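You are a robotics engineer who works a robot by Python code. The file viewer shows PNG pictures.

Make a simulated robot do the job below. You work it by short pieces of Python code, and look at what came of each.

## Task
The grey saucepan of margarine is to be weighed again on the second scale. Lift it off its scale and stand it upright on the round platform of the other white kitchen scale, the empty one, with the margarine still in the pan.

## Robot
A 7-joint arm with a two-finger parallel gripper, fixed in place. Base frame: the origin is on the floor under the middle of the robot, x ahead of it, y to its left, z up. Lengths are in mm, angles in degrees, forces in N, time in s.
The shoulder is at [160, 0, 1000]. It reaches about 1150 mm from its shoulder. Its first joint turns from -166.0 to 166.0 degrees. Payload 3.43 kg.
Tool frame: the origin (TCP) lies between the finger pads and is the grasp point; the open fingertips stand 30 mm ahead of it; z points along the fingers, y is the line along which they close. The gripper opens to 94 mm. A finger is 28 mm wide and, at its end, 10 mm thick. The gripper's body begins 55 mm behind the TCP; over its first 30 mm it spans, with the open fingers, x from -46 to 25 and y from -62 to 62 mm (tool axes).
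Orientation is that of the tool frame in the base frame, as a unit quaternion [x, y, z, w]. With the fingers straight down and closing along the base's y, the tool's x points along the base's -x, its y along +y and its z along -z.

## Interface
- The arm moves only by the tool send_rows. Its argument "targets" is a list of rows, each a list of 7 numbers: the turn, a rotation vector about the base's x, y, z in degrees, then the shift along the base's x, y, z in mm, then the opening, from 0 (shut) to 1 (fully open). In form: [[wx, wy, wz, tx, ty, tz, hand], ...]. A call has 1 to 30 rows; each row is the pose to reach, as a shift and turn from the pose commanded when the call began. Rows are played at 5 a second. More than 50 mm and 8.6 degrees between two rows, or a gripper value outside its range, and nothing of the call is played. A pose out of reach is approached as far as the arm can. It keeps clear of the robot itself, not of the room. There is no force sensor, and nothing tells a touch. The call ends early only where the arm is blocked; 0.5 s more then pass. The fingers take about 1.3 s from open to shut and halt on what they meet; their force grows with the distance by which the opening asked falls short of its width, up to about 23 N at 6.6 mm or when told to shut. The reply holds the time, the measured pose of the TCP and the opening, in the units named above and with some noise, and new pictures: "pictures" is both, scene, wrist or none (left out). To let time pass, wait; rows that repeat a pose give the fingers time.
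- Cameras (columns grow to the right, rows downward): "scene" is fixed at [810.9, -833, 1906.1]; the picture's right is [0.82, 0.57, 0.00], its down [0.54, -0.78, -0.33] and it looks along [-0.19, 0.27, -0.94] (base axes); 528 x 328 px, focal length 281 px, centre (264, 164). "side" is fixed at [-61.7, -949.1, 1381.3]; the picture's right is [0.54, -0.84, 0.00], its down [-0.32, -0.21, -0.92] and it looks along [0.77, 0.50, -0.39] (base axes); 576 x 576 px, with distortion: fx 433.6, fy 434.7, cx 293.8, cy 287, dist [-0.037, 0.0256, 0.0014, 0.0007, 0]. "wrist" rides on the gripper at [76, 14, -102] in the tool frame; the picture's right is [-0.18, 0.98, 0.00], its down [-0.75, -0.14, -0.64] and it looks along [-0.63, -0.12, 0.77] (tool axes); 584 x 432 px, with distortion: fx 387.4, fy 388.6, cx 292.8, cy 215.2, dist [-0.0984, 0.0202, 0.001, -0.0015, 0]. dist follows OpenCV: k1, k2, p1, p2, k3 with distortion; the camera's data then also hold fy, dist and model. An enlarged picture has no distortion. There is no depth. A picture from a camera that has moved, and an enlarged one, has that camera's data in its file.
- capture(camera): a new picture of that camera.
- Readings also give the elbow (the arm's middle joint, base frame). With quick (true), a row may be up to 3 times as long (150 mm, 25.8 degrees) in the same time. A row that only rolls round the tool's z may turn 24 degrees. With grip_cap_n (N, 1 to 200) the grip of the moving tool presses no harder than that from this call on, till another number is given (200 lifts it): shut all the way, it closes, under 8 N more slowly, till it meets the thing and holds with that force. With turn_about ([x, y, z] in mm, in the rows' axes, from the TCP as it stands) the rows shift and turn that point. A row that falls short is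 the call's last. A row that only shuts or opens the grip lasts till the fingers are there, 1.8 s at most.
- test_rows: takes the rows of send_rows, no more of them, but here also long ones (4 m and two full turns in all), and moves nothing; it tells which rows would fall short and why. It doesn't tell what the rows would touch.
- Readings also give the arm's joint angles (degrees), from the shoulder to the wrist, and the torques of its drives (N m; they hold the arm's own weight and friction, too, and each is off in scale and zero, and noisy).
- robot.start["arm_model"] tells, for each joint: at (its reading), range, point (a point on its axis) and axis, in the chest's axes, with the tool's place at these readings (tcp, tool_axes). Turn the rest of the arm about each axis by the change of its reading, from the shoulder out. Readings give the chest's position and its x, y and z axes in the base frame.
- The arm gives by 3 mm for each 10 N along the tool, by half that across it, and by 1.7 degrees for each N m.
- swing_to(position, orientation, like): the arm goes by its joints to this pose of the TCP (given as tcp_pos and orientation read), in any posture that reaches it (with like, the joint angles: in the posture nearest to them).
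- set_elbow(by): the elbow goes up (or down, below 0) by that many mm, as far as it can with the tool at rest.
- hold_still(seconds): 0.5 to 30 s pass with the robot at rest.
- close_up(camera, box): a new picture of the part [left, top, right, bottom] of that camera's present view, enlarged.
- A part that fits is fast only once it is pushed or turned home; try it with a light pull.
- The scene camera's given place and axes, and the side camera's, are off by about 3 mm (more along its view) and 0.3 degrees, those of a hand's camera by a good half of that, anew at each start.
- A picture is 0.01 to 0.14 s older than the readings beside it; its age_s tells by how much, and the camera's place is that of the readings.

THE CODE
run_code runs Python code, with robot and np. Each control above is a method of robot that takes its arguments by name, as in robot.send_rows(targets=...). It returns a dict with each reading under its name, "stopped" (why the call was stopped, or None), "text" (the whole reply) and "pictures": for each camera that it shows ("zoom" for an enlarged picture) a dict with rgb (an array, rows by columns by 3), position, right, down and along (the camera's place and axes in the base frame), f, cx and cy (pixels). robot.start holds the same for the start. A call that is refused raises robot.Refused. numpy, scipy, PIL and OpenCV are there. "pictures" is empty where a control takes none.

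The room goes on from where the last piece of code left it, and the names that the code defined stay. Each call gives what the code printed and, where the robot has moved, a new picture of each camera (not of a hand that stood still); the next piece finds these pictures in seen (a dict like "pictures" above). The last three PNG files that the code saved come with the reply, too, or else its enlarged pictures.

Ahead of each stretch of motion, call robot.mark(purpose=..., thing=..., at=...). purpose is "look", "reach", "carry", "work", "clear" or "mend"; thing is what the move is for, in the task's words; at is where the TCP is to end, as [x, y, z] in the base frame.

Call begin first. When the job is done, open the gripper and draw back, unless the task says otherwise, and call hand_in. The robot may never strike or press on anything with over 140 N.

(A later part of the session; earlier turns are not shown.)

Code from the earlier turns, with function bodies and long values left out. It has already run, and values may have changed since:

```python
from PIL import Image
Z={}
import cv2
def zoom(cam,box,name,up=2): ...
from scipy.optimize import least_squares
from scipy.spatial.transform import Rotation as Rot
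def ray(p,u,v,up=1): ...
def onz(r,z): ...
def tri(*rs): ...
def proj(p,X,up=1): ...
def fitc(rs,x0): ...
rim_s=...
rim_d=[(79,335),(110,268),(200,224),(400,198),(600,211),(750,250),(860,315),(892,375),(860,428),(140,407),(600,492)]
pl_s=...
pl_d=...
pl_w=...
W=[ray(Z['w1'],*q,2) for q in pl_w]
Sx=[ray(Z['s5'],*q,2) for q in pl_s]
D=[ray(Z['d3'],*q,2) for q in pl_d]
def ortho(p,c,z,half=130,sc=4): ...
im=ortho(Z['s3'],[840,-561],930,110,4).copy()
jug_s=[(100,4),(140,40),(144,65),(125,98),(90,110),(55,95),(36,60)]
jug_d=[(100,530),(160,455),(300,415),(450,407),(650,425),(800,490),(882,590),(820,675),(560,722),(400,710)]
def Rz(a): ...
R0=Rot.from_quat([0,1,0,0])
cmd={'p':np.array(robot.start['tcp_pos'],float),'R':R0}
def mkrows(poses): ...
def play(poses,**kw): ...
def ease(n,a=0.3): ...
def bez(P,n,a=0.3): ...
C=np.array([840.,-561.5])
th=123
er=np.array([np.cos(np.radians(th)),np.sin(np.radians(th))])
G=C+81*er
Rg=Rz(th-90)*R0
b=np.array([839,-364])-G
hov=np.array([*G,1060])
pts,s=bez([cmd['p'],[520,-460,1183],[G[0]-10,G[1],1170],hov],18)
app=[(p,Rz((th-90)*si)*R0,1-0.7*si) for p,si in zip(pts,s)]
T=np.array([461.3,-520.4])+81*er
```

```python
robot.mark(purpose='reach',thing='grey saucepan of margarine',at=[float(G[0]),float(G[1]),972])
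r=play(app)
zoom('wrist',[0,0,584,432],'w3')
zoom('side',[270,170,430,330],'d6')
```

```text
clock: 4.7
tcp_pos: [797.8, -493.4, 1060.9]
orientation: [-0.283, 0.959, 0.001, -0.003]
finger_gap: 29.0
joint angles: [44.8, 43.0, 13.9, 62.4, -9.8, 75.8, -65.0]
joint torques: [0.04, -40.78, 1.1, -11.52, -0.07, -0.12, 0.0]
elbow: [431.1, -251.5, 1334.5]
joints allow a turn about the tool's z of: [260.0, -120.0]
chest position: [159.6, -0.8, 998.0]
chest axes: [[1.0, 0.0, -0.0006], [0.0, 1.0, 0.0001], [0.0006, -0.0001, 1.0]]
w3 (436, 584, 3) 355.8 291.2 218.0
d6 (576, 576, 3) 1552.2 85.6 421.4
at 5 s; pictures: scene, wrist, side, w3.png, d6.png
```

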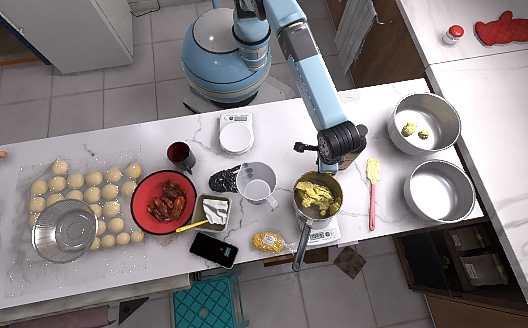

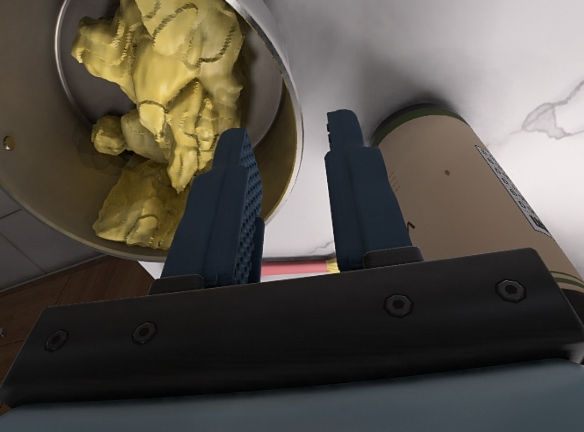

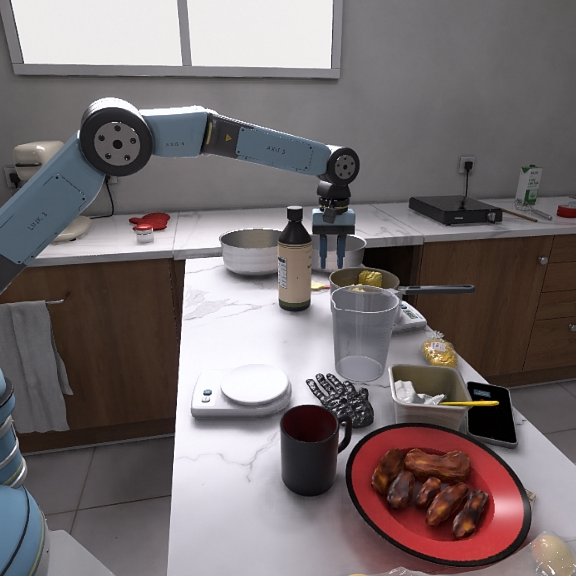

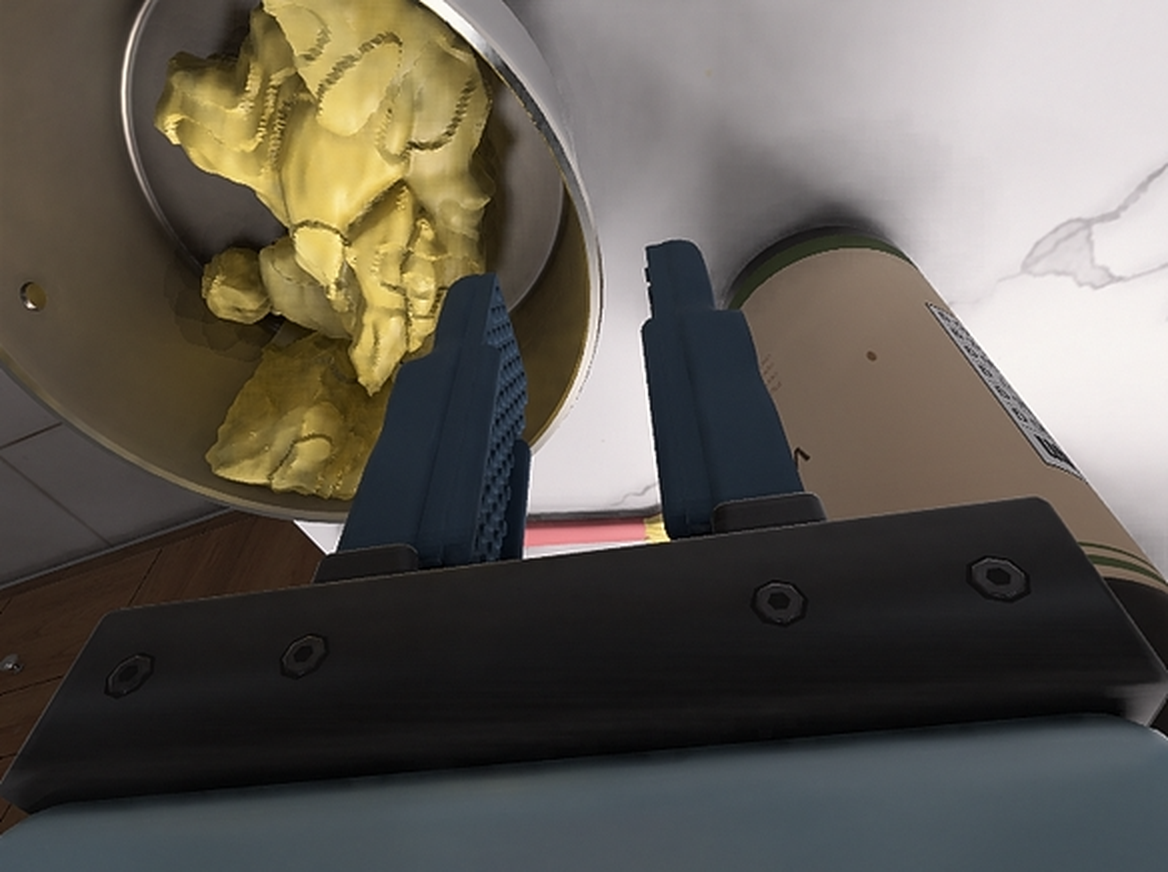

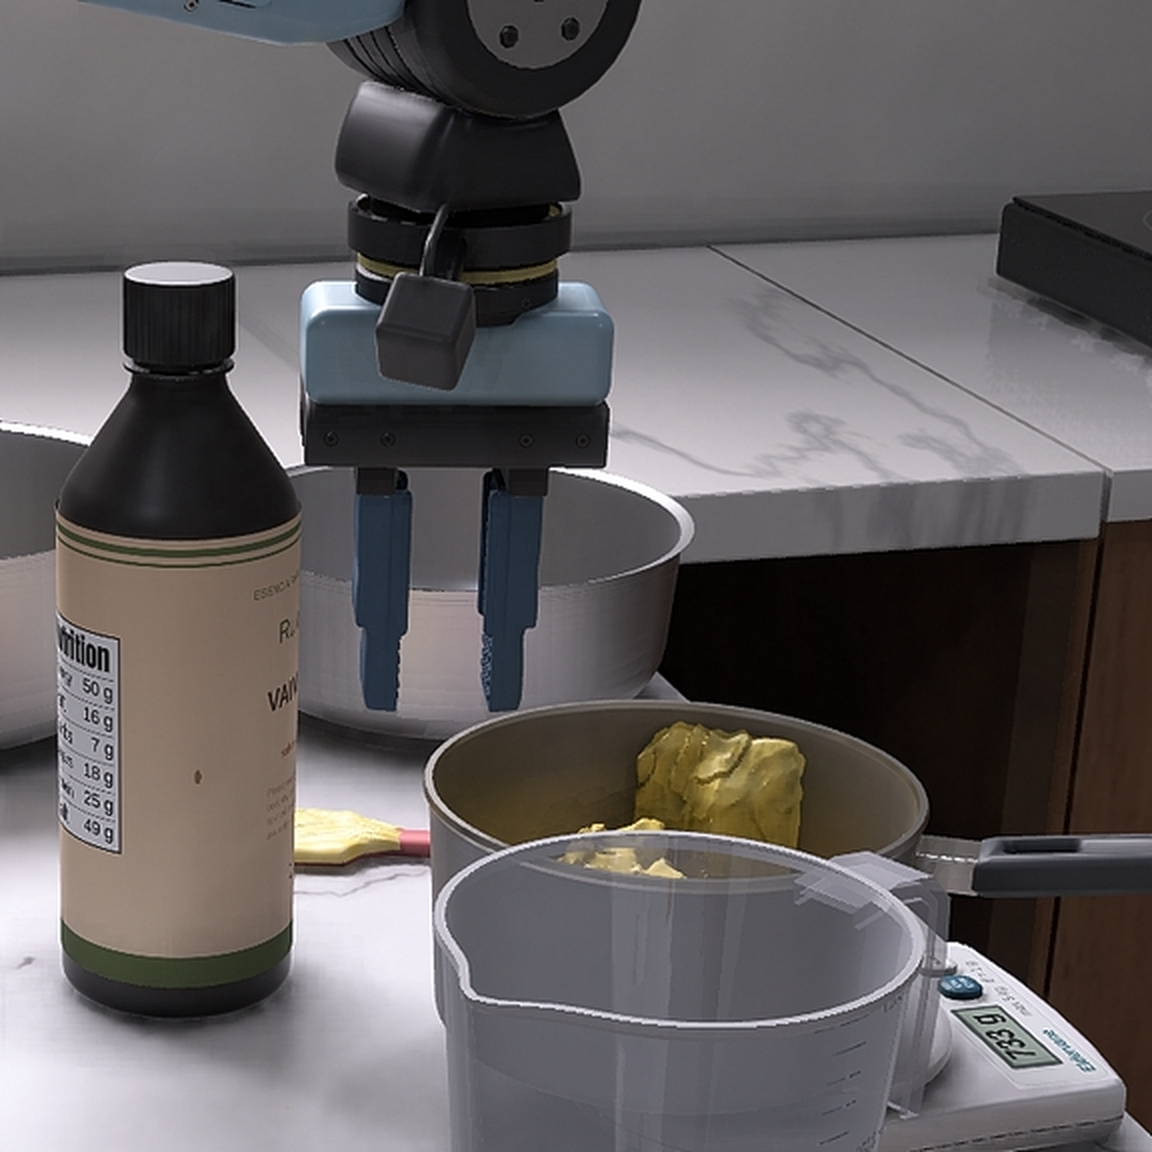

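```python
w=Z['w3']
rim_w=[(0,355),(100,442),(200,495),(300,521),(535,450),(580,385),(604,290),(593,210),(555,120),(510,55),(452,0)]
Wr=[ray(w,*q,2) for q in rim_w]
for z in (994,997,1000):
    s=least_squares(lambda x:[np.linalg.norm(onz(r_,z)[:2]-x[:2])-x[2] for r_ in Wr],[840,-560,82]); print(z,s.x,s.fun)
print(fitc(Wr+[ray(Z['d2'],*q,2) for q in rim_d]+[ray(Z['s3'],*q,2) for q in rim_s],[840,-560,997,83]))
Gp=np.array([*G,0])
for n,a,b in [('lump arc',(470,85),(395,185)),('lump arc end',(408,147),(425,245)),('nub',(492,200),(483,205)),('left peak tip',(345,132),(392,280)),('ridge',(425,222),(487,243)),('small',(225,285),(555,520))]:
    X,e=tri(ray(w,*a,2),ray(Z['s3'],*b,2)); print(n,X,e,'tool xy',Rg.inv().apply(X-Gp)[:2])
im=cv2.resize(w['rgb'],None,fx=2,fy=2,interpolation=cv2.INTER_CUBIC)
def poly(im,p,X,col,up=2): cv2.polylines(im,[np.round(proj(p,X,up)).astype(np.int32)],True,col,1)
a=np.radians(np.arange(0,360,5))
poly(im,w,np.c_[C[0]+83.8*np.cos(a),C[1]+83.8*np.sin(a),np.full(a.size,997)],(255,0,0))
for y0,y1 in((-25,-14),(14,25)):
    for z,col in((940,(0,255,0)),(997,(0,255,255))):
        poly(im,w,np.array([Rg.apply([x,y,0])+[*G,z] for x,y in((-14,y0),(14,y0),(14,y1),(-14,y1))]),col)
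Image.fromarray(im).save('ov.png')
```

```text
994 [ 840.9 -561.6   86. ] [-0.9 -0.6  0.7  1.5 -0.9 -1.1  0.1  0.2  0.3  0.5  0.1]
997 [ 838.9 -561.    84.5] [-0.9 -0.5  0.7  1.5 -0.9 -1.   0.1  0.2  0.3  0.5  0.1]
1000 [ 836.8 -560.3   82.9] [-0.9 -0.5  0.6  1.5 -0.9 -1.   0.1  0.2  0.3  0.5  0.1]
(array([ 839.4, -561.1,  997.1,   84.1]), array([-1. , -0.8,  0.4,  1.3, -0.5, -0.5,  0.8,  1. ,  1.2,  1.4,  1. ,
       -3.1, -2.8, -1.6, -1.2,  0.8,  1.3,  1.4,  2.9,  3.3, -2.2, -0.2,
        1.4,  1.1, -0.5, -0.4, -1.4, -1.3, -1.8, -2.2, -1.2, -1.3,  0.5,
        1.6,  2.5]))
lump arc [ 784.9 -529.4  955.7] [2.5, 2.5] tool xy [ 28.7 -24.1]
lump arc end [ 804.2 -541.4  960.2] [1.1, 1.1] tool xy [ 19.  -44.6]
nub [ 813.3 -515.6  949.8] [0.2, 0.2] tool xy [ -2.6 -27.9]
left peak tip [ 802.8 -557.9  967.3] [0.4, 0.4] tool xy [ 29.3 -57.7]
ridge [ 820.3 -531.5  966.4] [0.8, 0.8] tool xy [  0.2 -45.1]
small [ 882.9 -589.6  940.3] [3.1, 3.1] tool xy [ -20.7 -127.9]
at 5 s; pictures: ov.png
```

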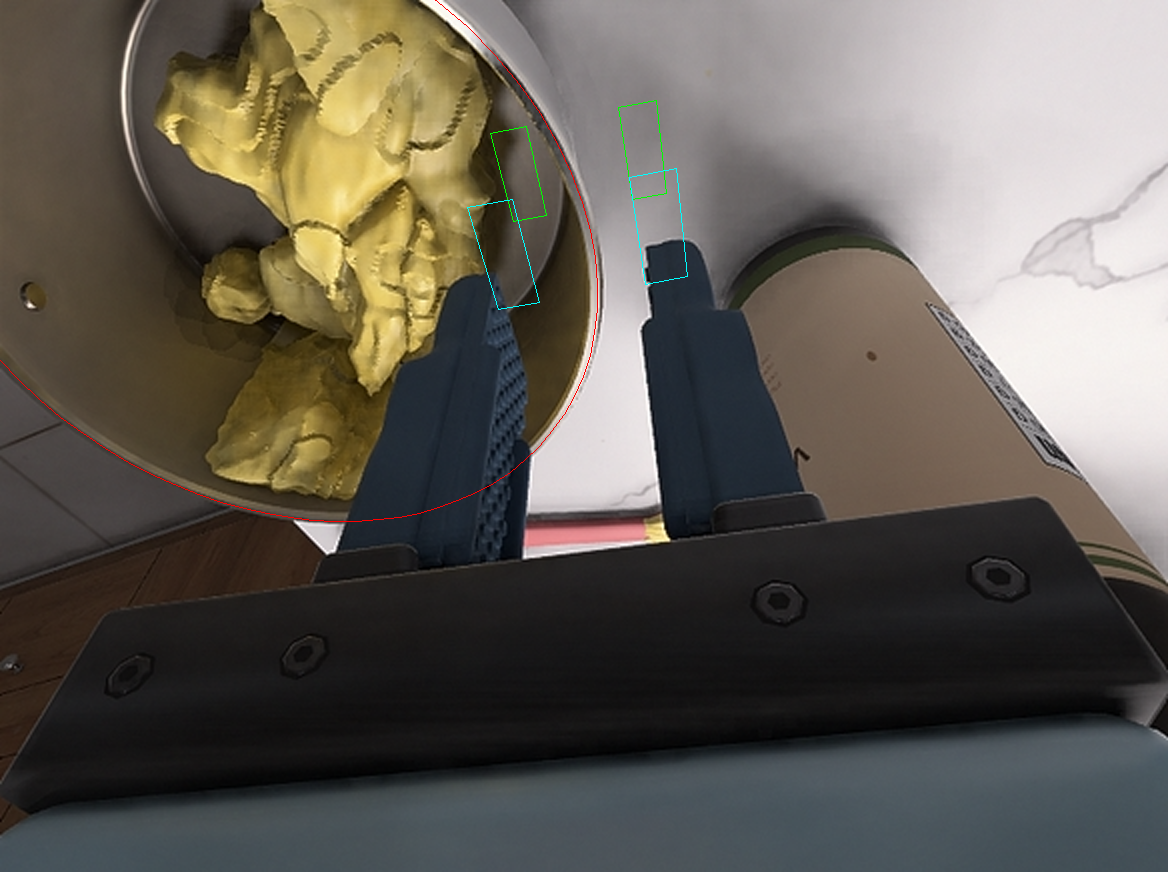

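```python
C=np.array([839.3,-561.1]); G=C+81.3*er
gc=np.array([G[0]-1.5,G[1]-0.2,969.5])
p0=cmd['p'].copy()
pts,s=bez([p0,[gc[0],gc[1],1040],[gc[0],gc[1],1020],gc],7,0.4)
hs=[0.26,0.22,0.2,0.2,0.2,0.2,0.2]
robot.mark(purpose='reach',thing='grey saucepan of margarine',at=[float(G[0]),float(G[1]),970])
r=play([(p,Rg,h) for p,h in zip(pts,hs)]+[(gc,Rg,0)])
zoom('wrist',[0,0,584,432],'w4')
zoom('side',[290,200,490,360],'d7')
zoom('scene',[270,140,370,280],'s7')
```

```text
clock: 6.9
tcp_pos: [793.9, -493.2, 969.0]
orientation: [-0.282, 0.959, -0.007, 0.004]
finger_gap: 9.1
joint angles: [46.0, 45.3, 14.6, 70.4, -11.6, 64.7, -63.6]
joint torques: [-1.35, -40.01, 1.86, -9.42, 0.29, 0.79, 0.01]
elbow: [433.3, -269.2, 1321.1]
joints allow a turn about the tool's z of: [270.0, -130.0]
chest position: [159.5, -0.8, 998.0]
chest axes: [[1.0, 0.0, -0.0006], [0.0, 1.0, 0.0], [0.0006, 0.0, 1.0]]
w4 (436, 584, 3) 355.8 291.2 218.0
d7 (576, 576, 3) 1240.0 10.9 308.6
s7 (328, 528, 3) 658.4 132.8 56.2
at 7 s; pictures: scene, wrist, side, w4.png, d7.png, s7.png
```

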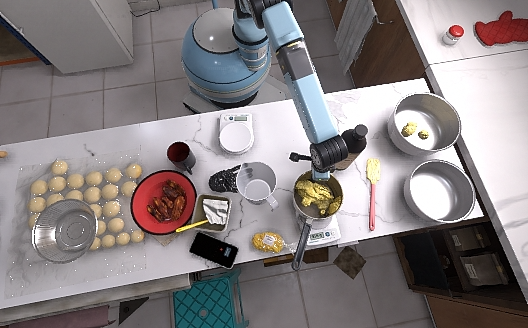

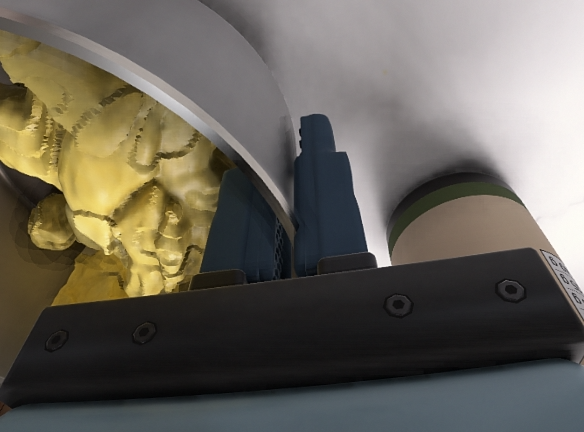

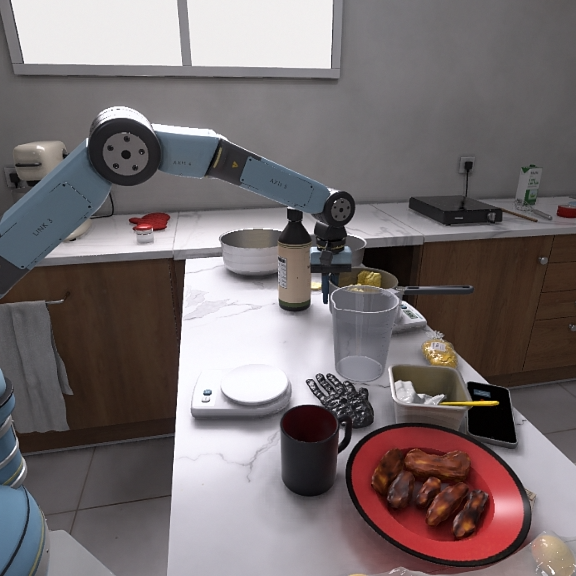

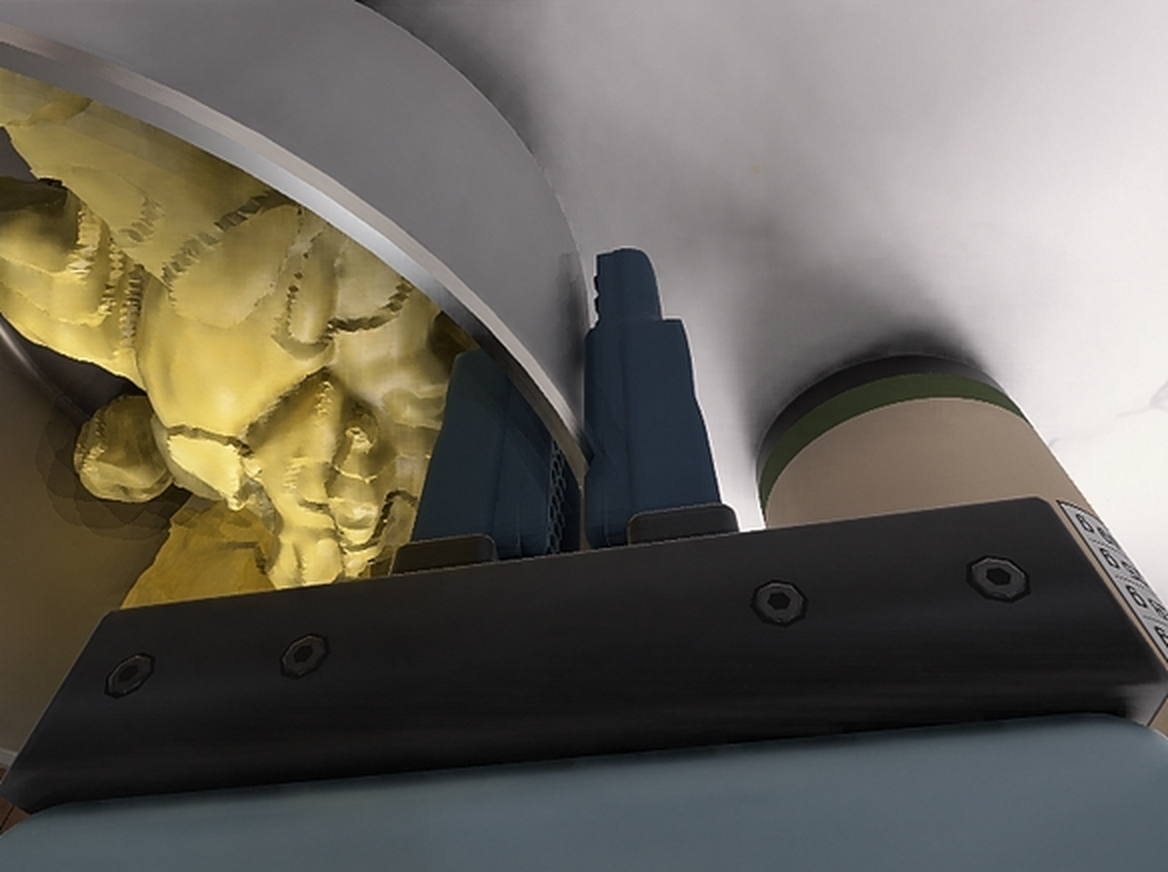

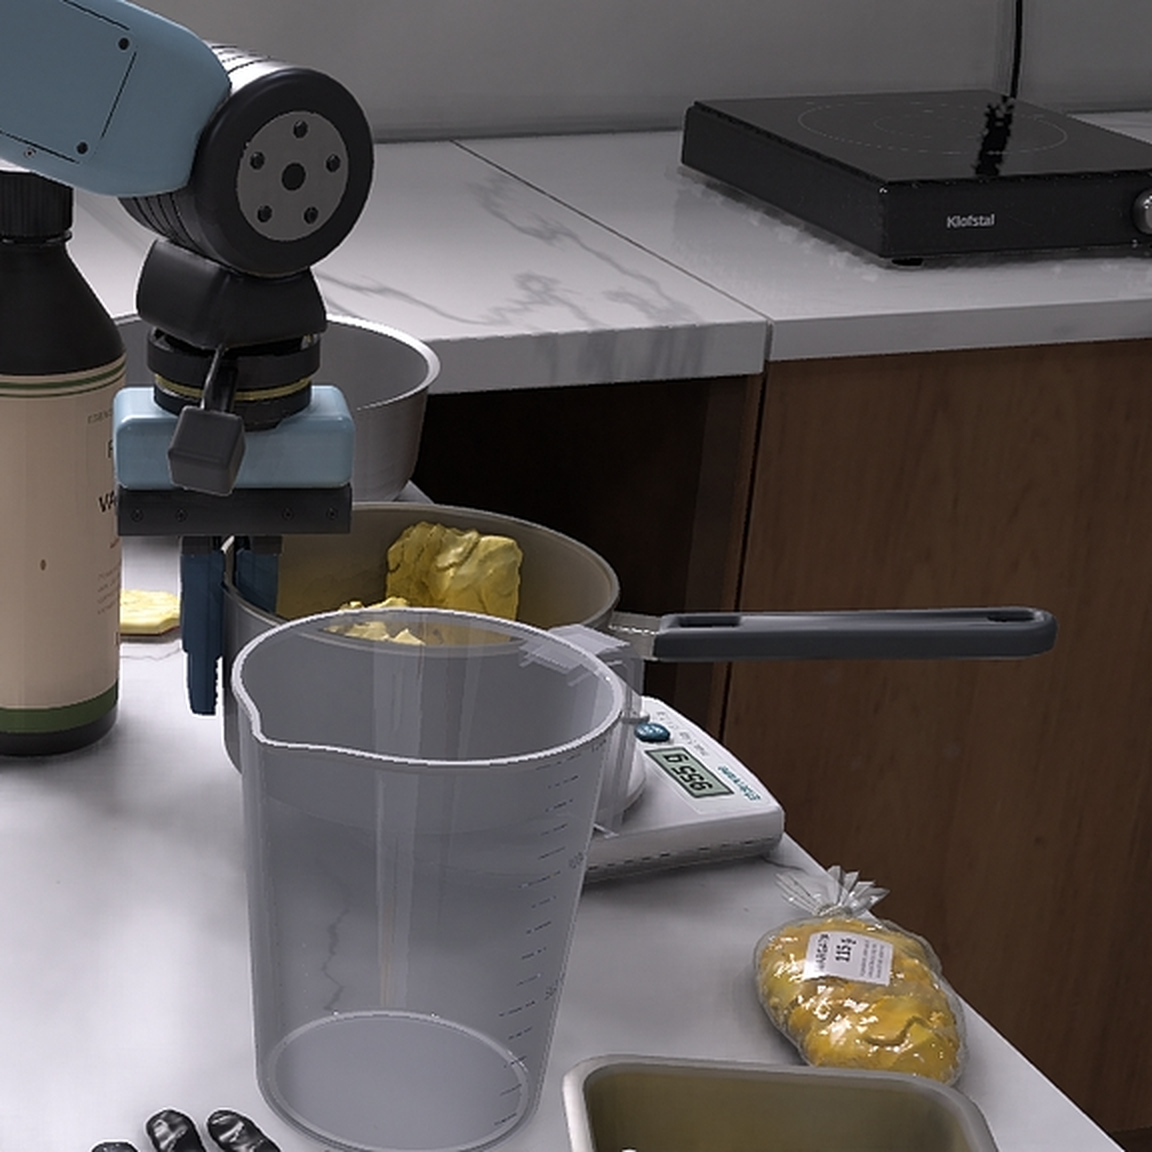

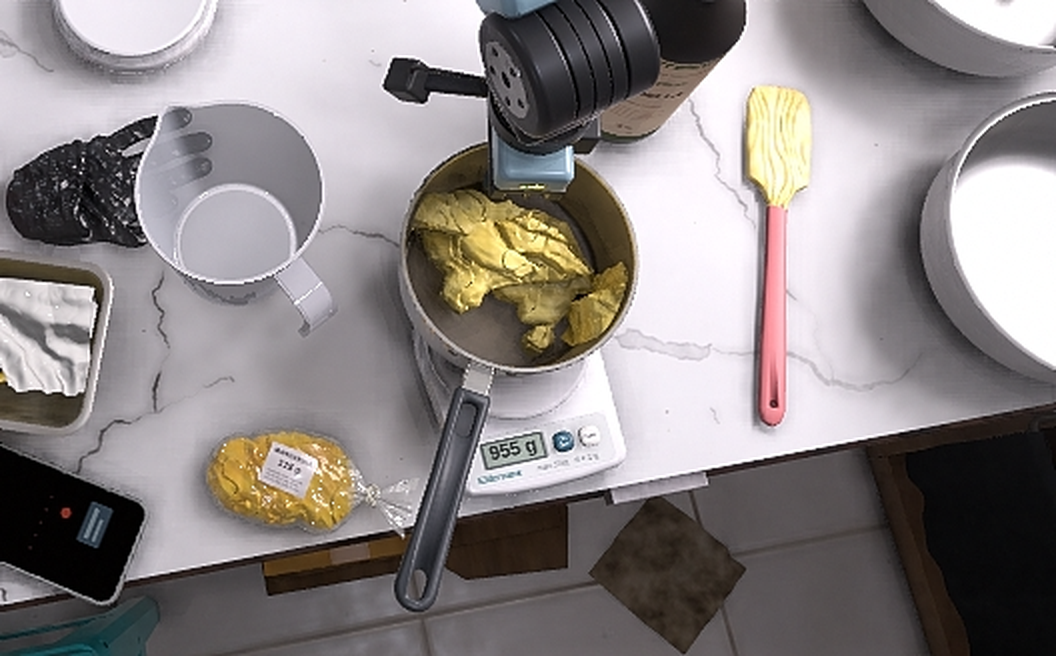

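```python
robot.mark(purpose='carry',thing='grey saucepan of margarine',at=[417,-452,972])
p0=cmd['p'].copy()
r=play([(p0+[0,0,50*si],Rg,0) for si in ease(7,0.5)])
zoom('wrist',[0,0,584,432],'w5')
zoom('side',[290,200,490,360],'d8')
zoom('scene',[270,140,370,280],'s8')
```

```text
clock: 8.8
tcp_pos: [793.8, -492.9, 1020.6]
orientation: [-0.283, 0.959, 0.003, -0.003]
finger_gap: 7.5
joint angles: [45.8, 43.9, 14.9, 66.3, -10.8, 71.5, -64.3]
joint torques: [-0.57, -48.26, 1.77, -14.91, -0.42, -0.68, 0.08]
elbow: [426.9, -262.4, 1328.4]
joints allow a turn about the tool's z of: [270.0, -120.0]
chest position: [161.0, -0.5, 998.6]
chest axes: [[1.0, 0.0, -0.0009], [0.0, 1.0, 0.0002], [0.0009, -0.0002, 1.0]]
w5 (436, 584, 3) 355.8 291.2 218.0
d8 (576, 576, 3) 1240.0 10.9 308.6
s8 (328, 528, 3) 658.4 132.8 56.2
at 9 s; pictures: scene, wrist, side, w5.png, d8.png, s8.png
```

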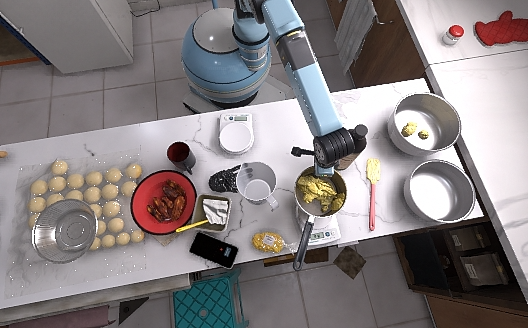

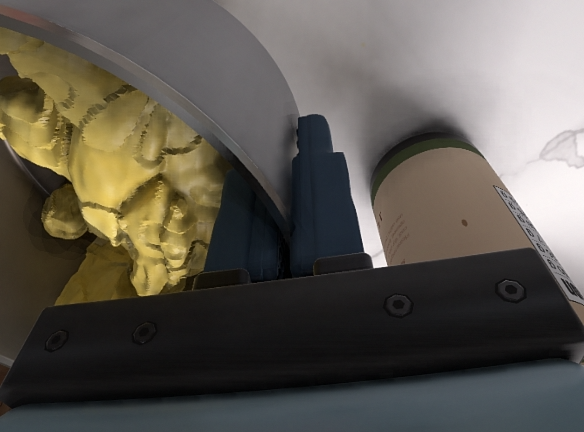

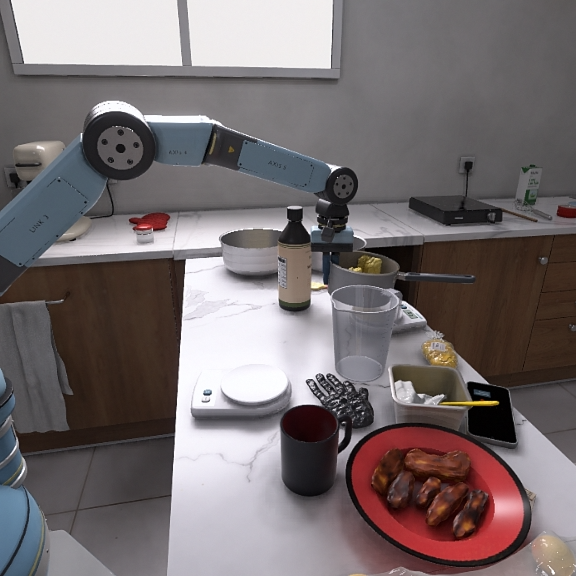

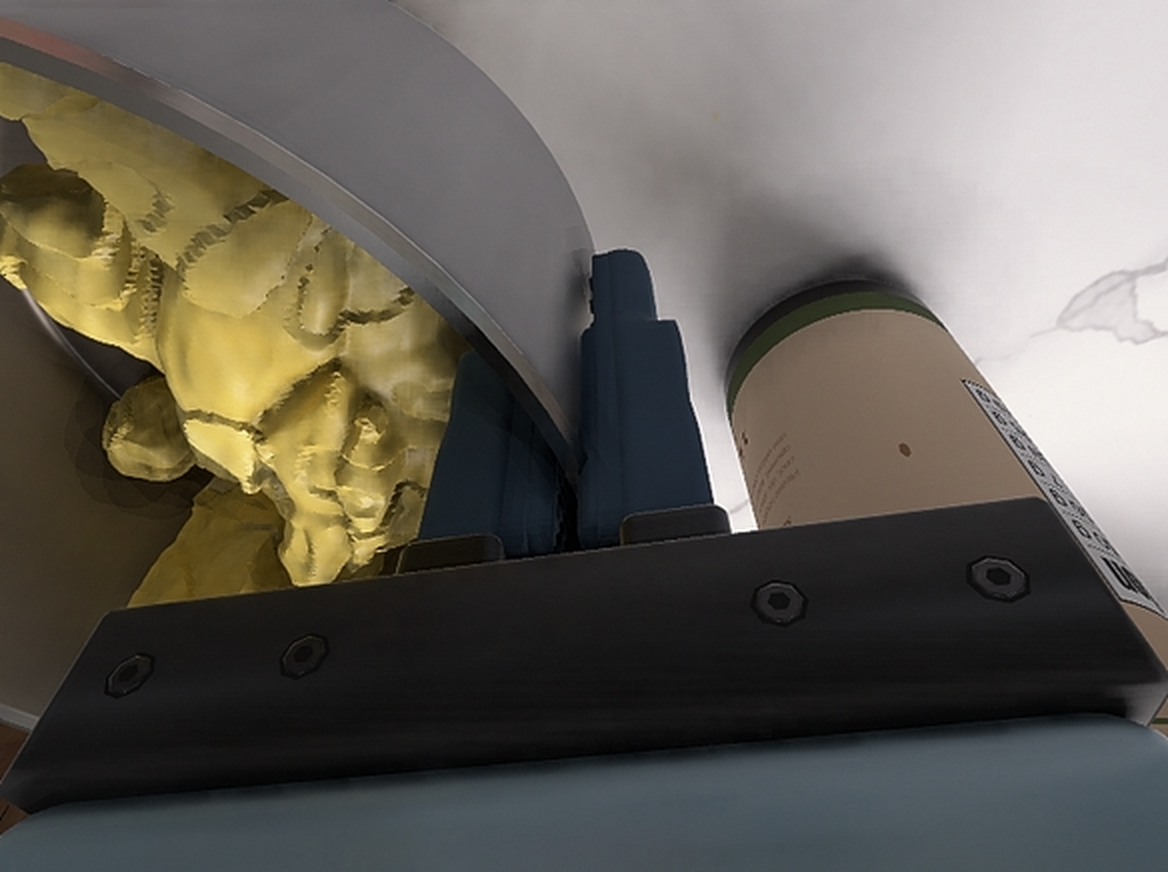

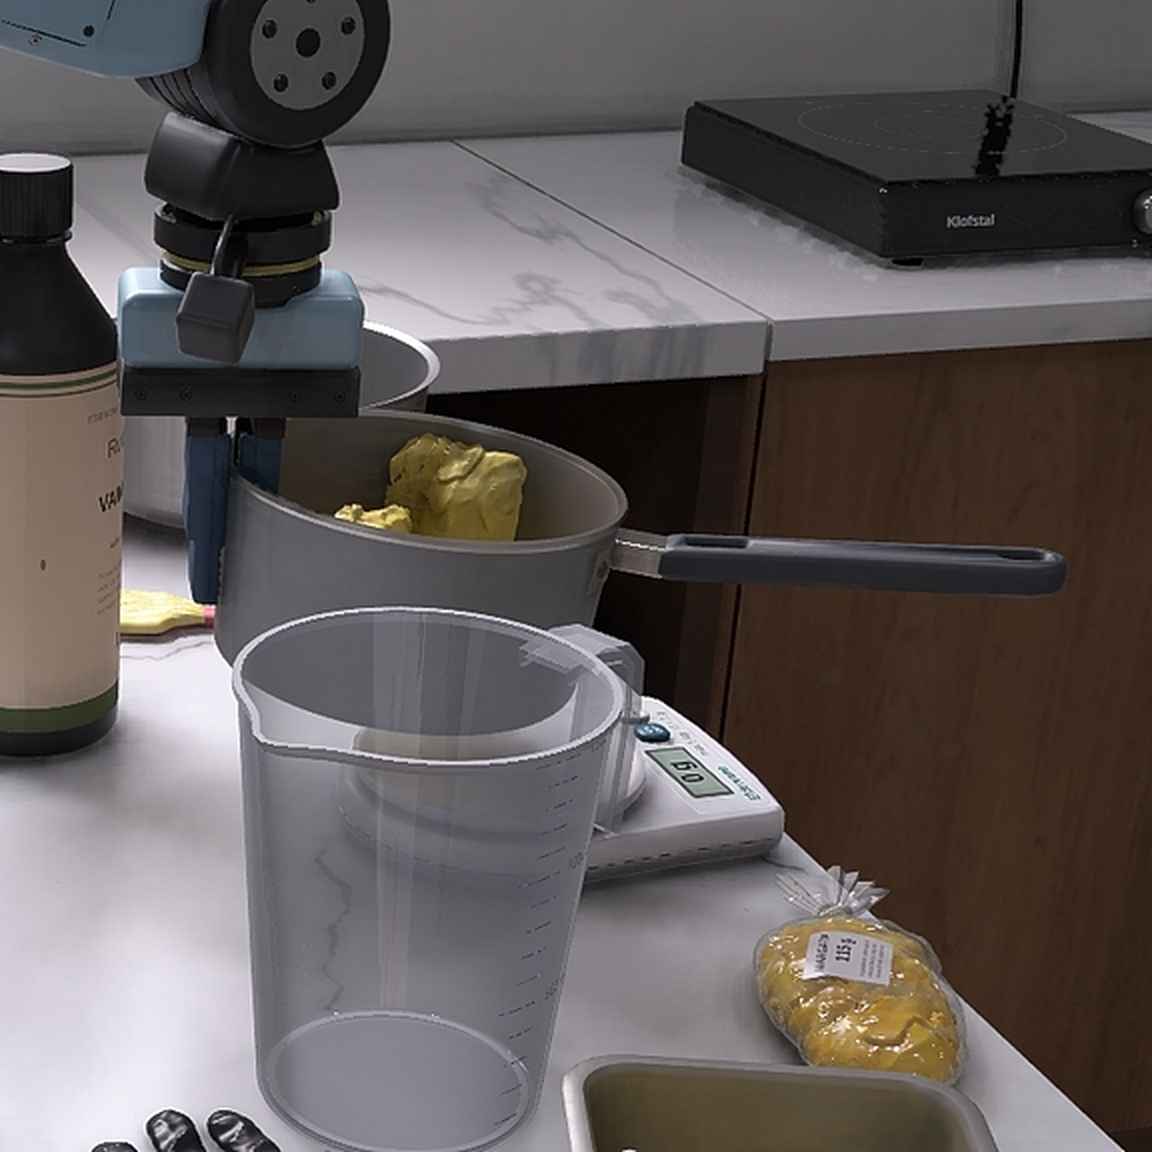

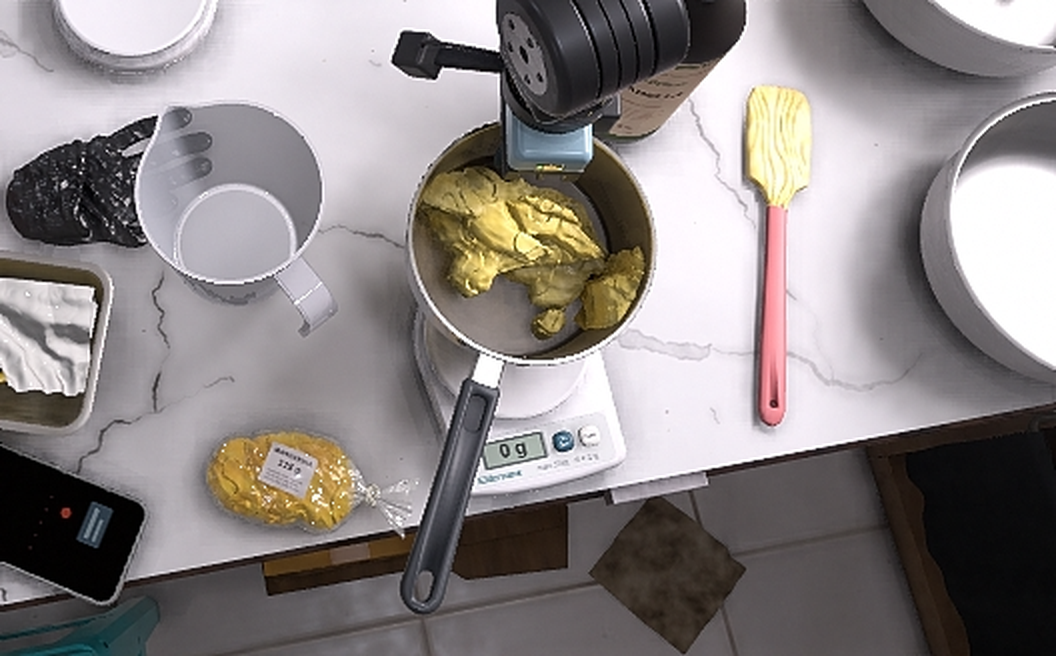

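```python
zoom('side',[320,235,420,335],'d9')
zoom('scene',[275,160,365,220],'s9')
zoom('side',[385,235,485,335],'d10')
```

```text
d9 (576, 576, 3) 2486.2 -150.2 299.8
s9 (328, 528, 3) 1536.3 -42.1 21.9
d10 (576, 576, 3) 2471.8 -520.5 300.2
at 9 s; pictures: d9.png, s9.png, d10.png
```

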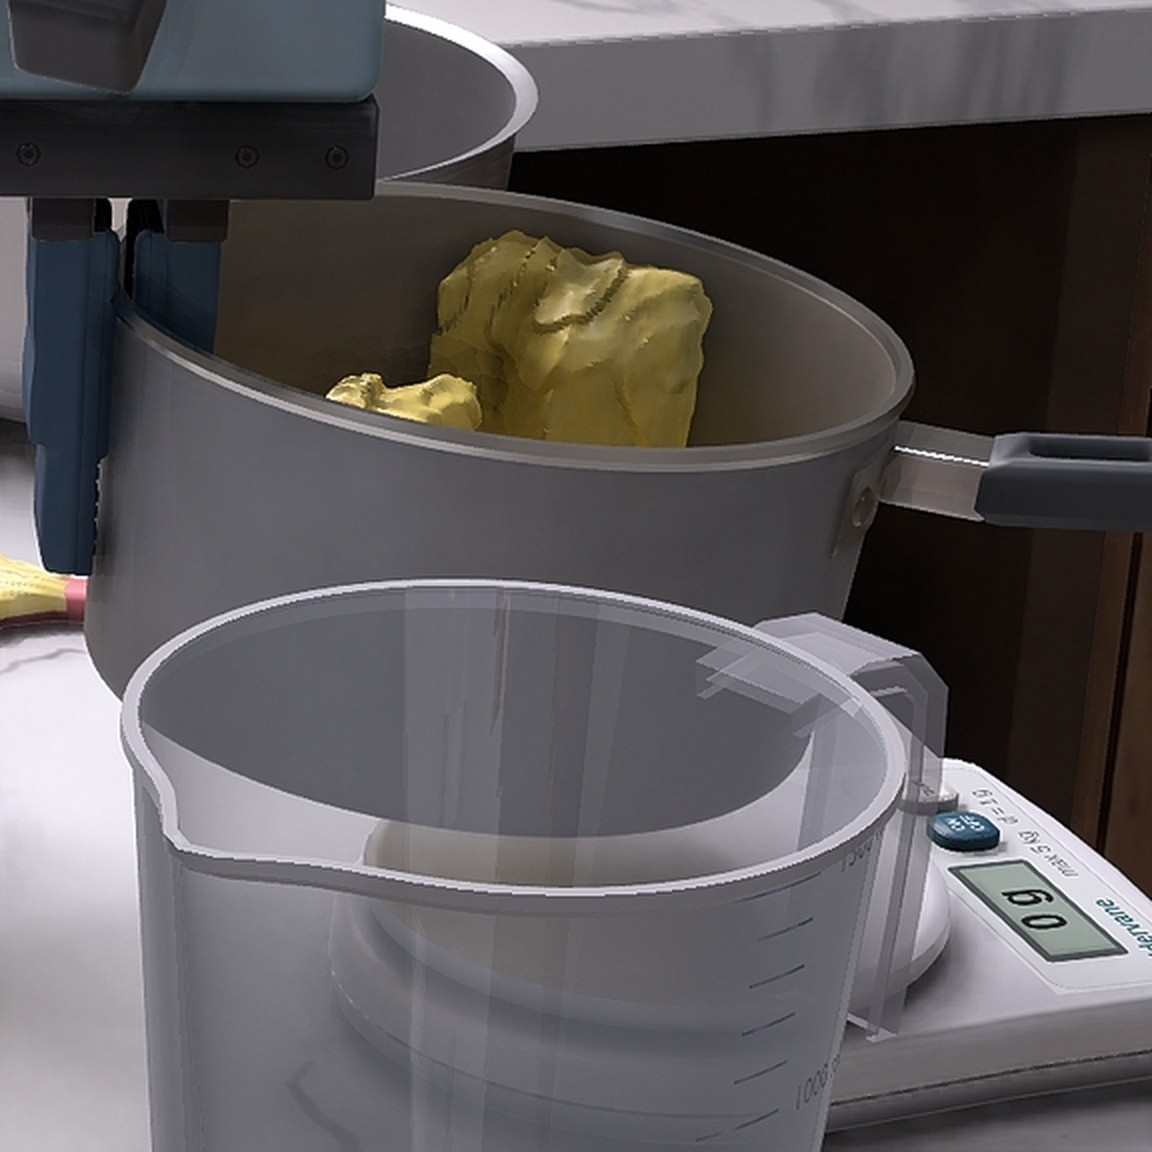

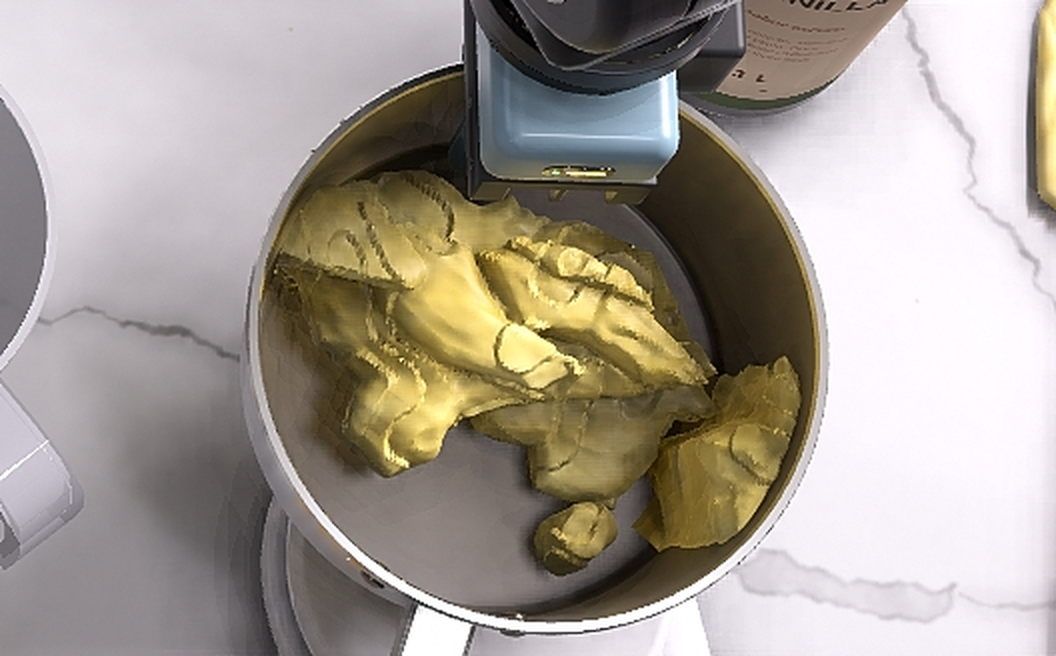

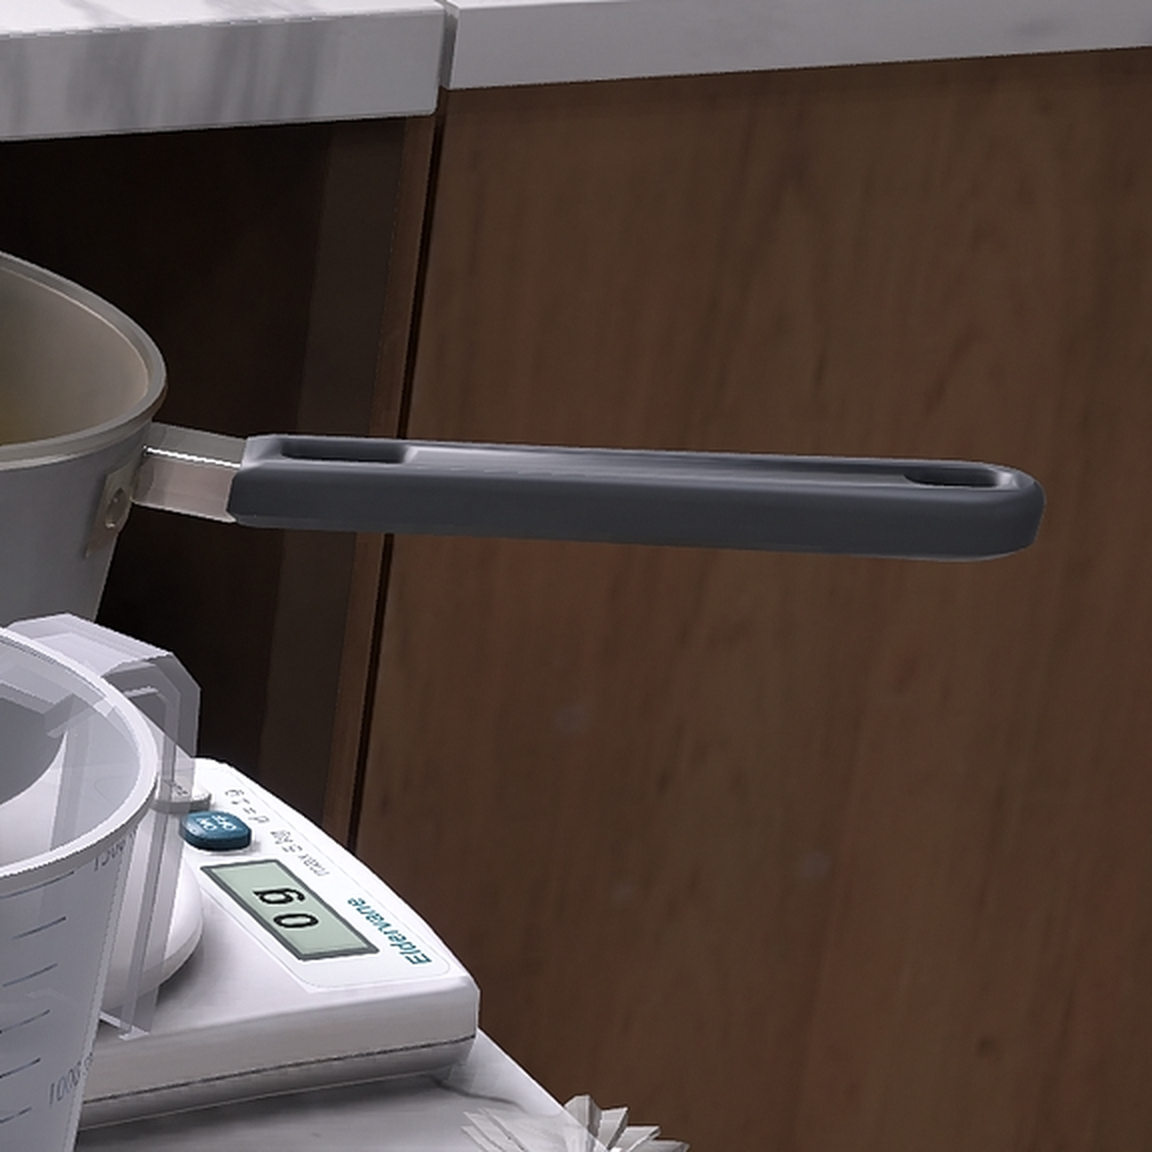

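```python
off={'s':np.array([0.6,-2.2,0]),'d':np.array([-1.0,2.2,0])}
def cray(k,name,q):
    o,d=ray(Z[name],*q,2); return o+off[k],d
def fit3(rs,x0,Rr=83.9):
    def f(x):
        n=np.array([x[3],x[4],1.]); n/=np.linalg.norm(n)
        return [np.linalg.norm(o+d*((x[:3]-o)@n)/(d@n)-x[:3])-Rr for o,d in rs]
    s=least_squares(f,[*x0,0,0]); n=np.array([s.x[3],s.x[4],1.]); n/=np.linalg.norm(n)
    return s.x[:3],n,s.fun
rs=[cray('d','d9',q) for q in [(400,181),(550,197),(700,233),(830,287),(895,338),(914,378),(880,422),(780,451),(620,459),(450,436),(300,400),(180,350)]]
rs+=[cray('s','s9',q) for q in [(460,62),(370,100),(290,182),(245,320),(262,440),(330,545),(420,606),(560,634),(690,598),(780,510),(828,350),(800,225),(720,122)]]
c,n,res=fit3(rs,[840,-561,1040]); print(c,np.degrees(n[:2]),res)
print('hole',tri(cray('s','s8',(423,583)),cray('d','d10',(952,476))))
# level the pan: turn that takes its normal to vertical
ax=np.cross(n,[0,0,1]); lev=Rot.from_rotvec(ax/np.linalg.norm(ax)*np.arcsin(np.linalg.norm(ax)))
print('lev',lev.as_rotvec(degrees=True))
rel=lev.apply(c-cmd['p']); print('rim centre rel. to commanded tcp',rel)
P=np.array([461.2,-520.3,911.5])
goal=np.array([P[0],P[1],997.0])-rel; print('goal',goal)
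Rl=lev*Rg
hov=goal+[0,0,30]
p0=cmd['p'].copy()
N=27
pts,s=bez([p0,p0+[0,0,150],p0+[-20,10,175],[700,-450,1185],[goal[0],goal[1],1230],[goal[0],goal[1],1200],hov],N,0.25)
car=[(p,Rot.from_rotvec(lev.as_rotvec()*min(1,si/0.35))*Rg,0) for p,si in zip(pts,s)]
print(np.linalg.norm(np.diff(np.vstack([p0,pts]),axis=0),axis=1))
# clearance of pan (cylinder + handle) to jug, jug handle, bottle, mug
a=np.radians(np.arange(0,360,10))
body=np.vstack([np.c_[84*np.cos(a),84*np.sin(a),np.full(a.size,z)] for z in (0,-30,-60,-87)]+[np.c_[40*np.cos(a),40*np.sin(a),np.full(a.size,-87)]])
hd=np.array([[21+t*45+dx,-81-t*170,-25+t*22] for t in np.linspace(0,1,15) for dx in(-14,14)])
M=np.vstack([body,hd])
Rn=lev.inv(); Mt=Rg.inv().apply(Rn.apply(M)+c-p0)
obs={'jug':(650,-646,70,1041),'jugh':(735,-670,25,1041),'bottle':(839,-364,44,1148),'mug':(351,-704,45,980)}
for p,R,h in car:
    X=R.apply(Mt)+p
    print(p,{k:int(np.min(np.hypot(np.maximum(0,np.hypot(X[:,0]-x,X[:,1]-y)-rr),np.maximum(0,X[:,2]-z)))) for k,(x,y,rr,z) in obs.items()})
print(robot.test_rows(targets=mkrows(car))['text'])
```

```text
[ 838.4 -559.1 1041. ] [ 3.2 -4.7] [-0.8  0.5  0.3 -0.2 -0.7 -0.2 -0.4 -0.6  0.8 -0.7  0.1  0.2 -0.1 -0.2
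 -0.5  0.2  1.3  1.4  0.7  0.2  0.3 -0.6  0.1  1.1  1.5]
hole (array([ 895.7, -784.9, 1033.5]), [0.0, 0.0])
lev [-4.7 -3.2  0. ]
rim centre rel. to commanded tcp [ 43.5 -63.9  29.3]
goal [ 417.7 -456.4  967.7]
[ 0.9  4.3 10.  16.7 23.3 28.4 31.  31.3 31.4 31.5 31.5 31.5 31.5 31.5
 31.5 31.5 31.5 31.4 31.3 31.4 31.1 28.3 23.1 16.5  9.8  4.2  0.8]
[ 793.5 -493.1 1020.4] {'jug': 52, 'jugh': 42, 'bottle': 60, 'mug': 377}
[ 793.5 -493.1 1024.7] {'jug': 52, 'jugh': 43, 'bottle': 60, 'mug': 377}
[ 793.4 -493.1 1034.7] {'jug': 52, 'jugh': 43, 'bottle': 60, 'mug': 377}
[ 793.  -492.9 1051.4] {'jug': 52, 'jugh': 43, 'bottle': 60, 'mug': 377}
[ 791.7 -492.3 1074.6] {'jug': 51, 'jugh': 43, 'bottle': 60, 'mug': 377}
[ 788.  -490.8 1102.6] {'jug': 48, 'jugh': 42, 'bottle': 60, 'mug': 378}
[ 778.3 -487.6 1132. ] {'jug': 51, 'jugh': 48, 'bottle': 58, 'mug': 376}
[ 759.1 -482.6 1156.1] {'jug': 61, 'jugh': 62, 'bottle': 56, 'mug': 367}
[ 732.4 -477.3 1171.8] {'jug': 72, 'jugh': 75, 'bottle': 59, 'mug': 351}
[ 702.8 -472.7 1181.3] {'jug': 81, 'jugh': 85, 'bottle': 67, 'mug': 332}
[ 672.1 -468.8 1187.4] {'jug': 88, 'jugh': 93, 'bottle': 81, 'mug': 312}
[ 641.  -465.6 1191.3] {'jug': 92, 'jugh': 101, 'bottle': 98, 'mug': 291}
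[ 609.7 -463.  1193.4] {'jug': 94, 'jugh': 109, 'bottle': 119, 'mug': 270}
[ 578.3 -460.9 1193.8] {'jug': 95, 'jugh': 121, 'bottle': 142, 'mug': 250}
[ 546.9 -459.2 1192.1] {'jug': 93, 'jugh': 135, 'bottle': 167, 'mug': 230}
[ 515.7 -457.9 1187.6] {'jug': 88, 'jugh': 150, 'bottle': 193, 'mug': 210}
[ 485.5 -457.  1178.9] {'jug': 82, 'jugh': 166, 'bottle': 219, 'mug': 189}
[ 458.1 -456.5 1163.5] {'jug': 76, 'jugh': 180, 'bottle': 244, 'mug': 166}
[ 437.5 -456.3 1140. ] {'jug': 70, 'jugh': 190, 'bottle': 262, 'mug': 140}
[ 425.6 -456.3 1110.9] {'jug': 67, 'jugh': 196, 'bottle': 273, 'mug': 115}
[ 420.3 -456.4 1080.3] {'jug': 71, 'jugh': 194, 'bottle': 278, 'mug': 96}
[ 418.4 -456.4 1052.1] {'jug': 71, 'jugh': 190, 'bottle': 280, 'mug': 86}
[ 417.8 -456.4 1029. ] {'jug': 67, 'jugh': 188, 'bottle': 280, 'mug': 85}
[ 417.7 -456.4 1012.5] {'jug': 67, 'jugh': 188, 'bottle': 280, 'mug': 85}
[ 417.7 -456.4 1002.7] {'jug': 67, 'jugh': 188, 'bottle': 280, 'mug': 85}
[ 417.7 -456.4  998.5] {'jug': 67, 'jugh': 188, 'bottle': 280, 'mug': 85}
[ 417.7 -456.4  997.7] {'jug': 67, 'jugh': 188, 'bottle': 280, 'mug': 85}
every row is in reach
at 9 s; pictures: scene, wrist, side
```

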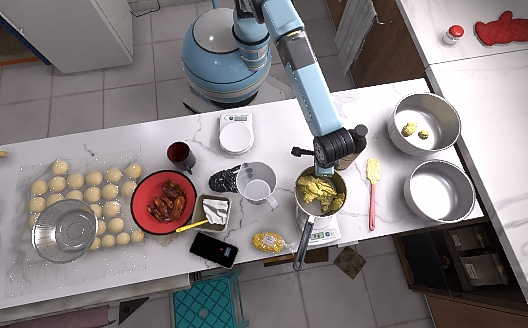

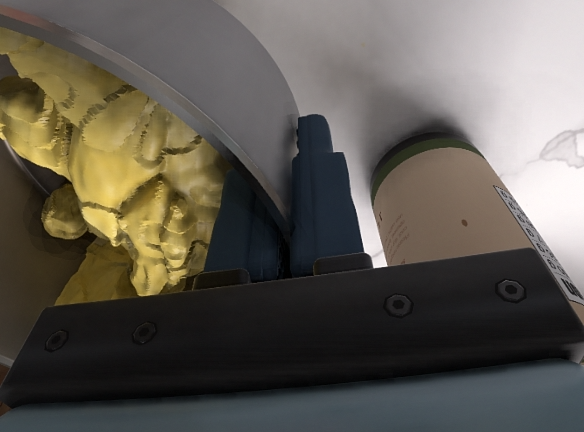

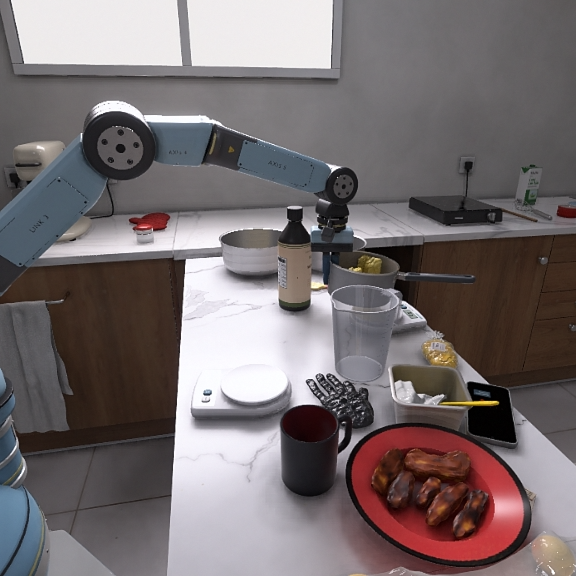

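```python
N=25
pts,s=bez([p0,p0+[0,0,135],p0+[-20,10,155],[700,-450,1160],[goal[0],goal[1],1200],[goal[0],goal[1],1170],hov],N,0.25)
car=[(p,Rot.from_rotvec(lev.as_rotvec()*min(1,si/0.35))*Rg,0) for p,si in zip(pts,s)]
cl={k:min(np.min(np.hypot(np.maximum(0,np.hypot((R.apply(Mt)+p)[:,0]-x,(R.apply(Mt)+p)[:,1]-y)-rr),np.maximum(0,(R.apply(Mt)+p)[:,2]-z))) for p,R,h in car) for k,(x,y,rr,z) in obs.items()}
print(cl)
assert min(cl.values())>35
robot.mark(purpose='carry',thing='grey saucepan of margarine',at=goal.tolist())
r=play(car)
zoom('wrist',[0,0,584,432],'w6')
zoom('side',[180,280,340,440],'d11')
zoom('scene',[190,95,290,185],'s11')
```

```text
{'jug': np.float64(45.70884701394087), 'jugh': np.float64(41.31906850060727), 'bottle': np.float64(56.71667253156416), 'mug': np.float64(85.2382447615376)}
clock: 14.4
tcp_pos: [417.2, -455.8, 998.5]
orientation: [-0.285, 0.957, -0.046, 0.015]
finger_gap: 7.5
joint angles: [69.6, 13.0, 9.9, 120.5, -2.7, 41.1, -91.1]
joint torques: [0.11, -25.54, -0.63, -13.13, -0.13, -0.99, 0.0]
elbow: [220.8, -142.4, 1476.7]
joints allow a turn about the tool's z of: [330.0, -140.0]
chest position: [160.7, -0.5, 998.6]
chest axes: [[1.0, 0.0, -0.0006], [0.0, 1.0, 0.0002], [0.0006, -0.0002, 1.0]]
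w6 (436, 584, 3) 355.8 291.2 218.0
d11 (576, 576, 3) 1553.0 409.9 26.1
s11 (328, 528, 3) 1024.2 351.5 251.5
at 14 s; pictures: scene, wrist, side, w6.png, d11.png, s11.png
```

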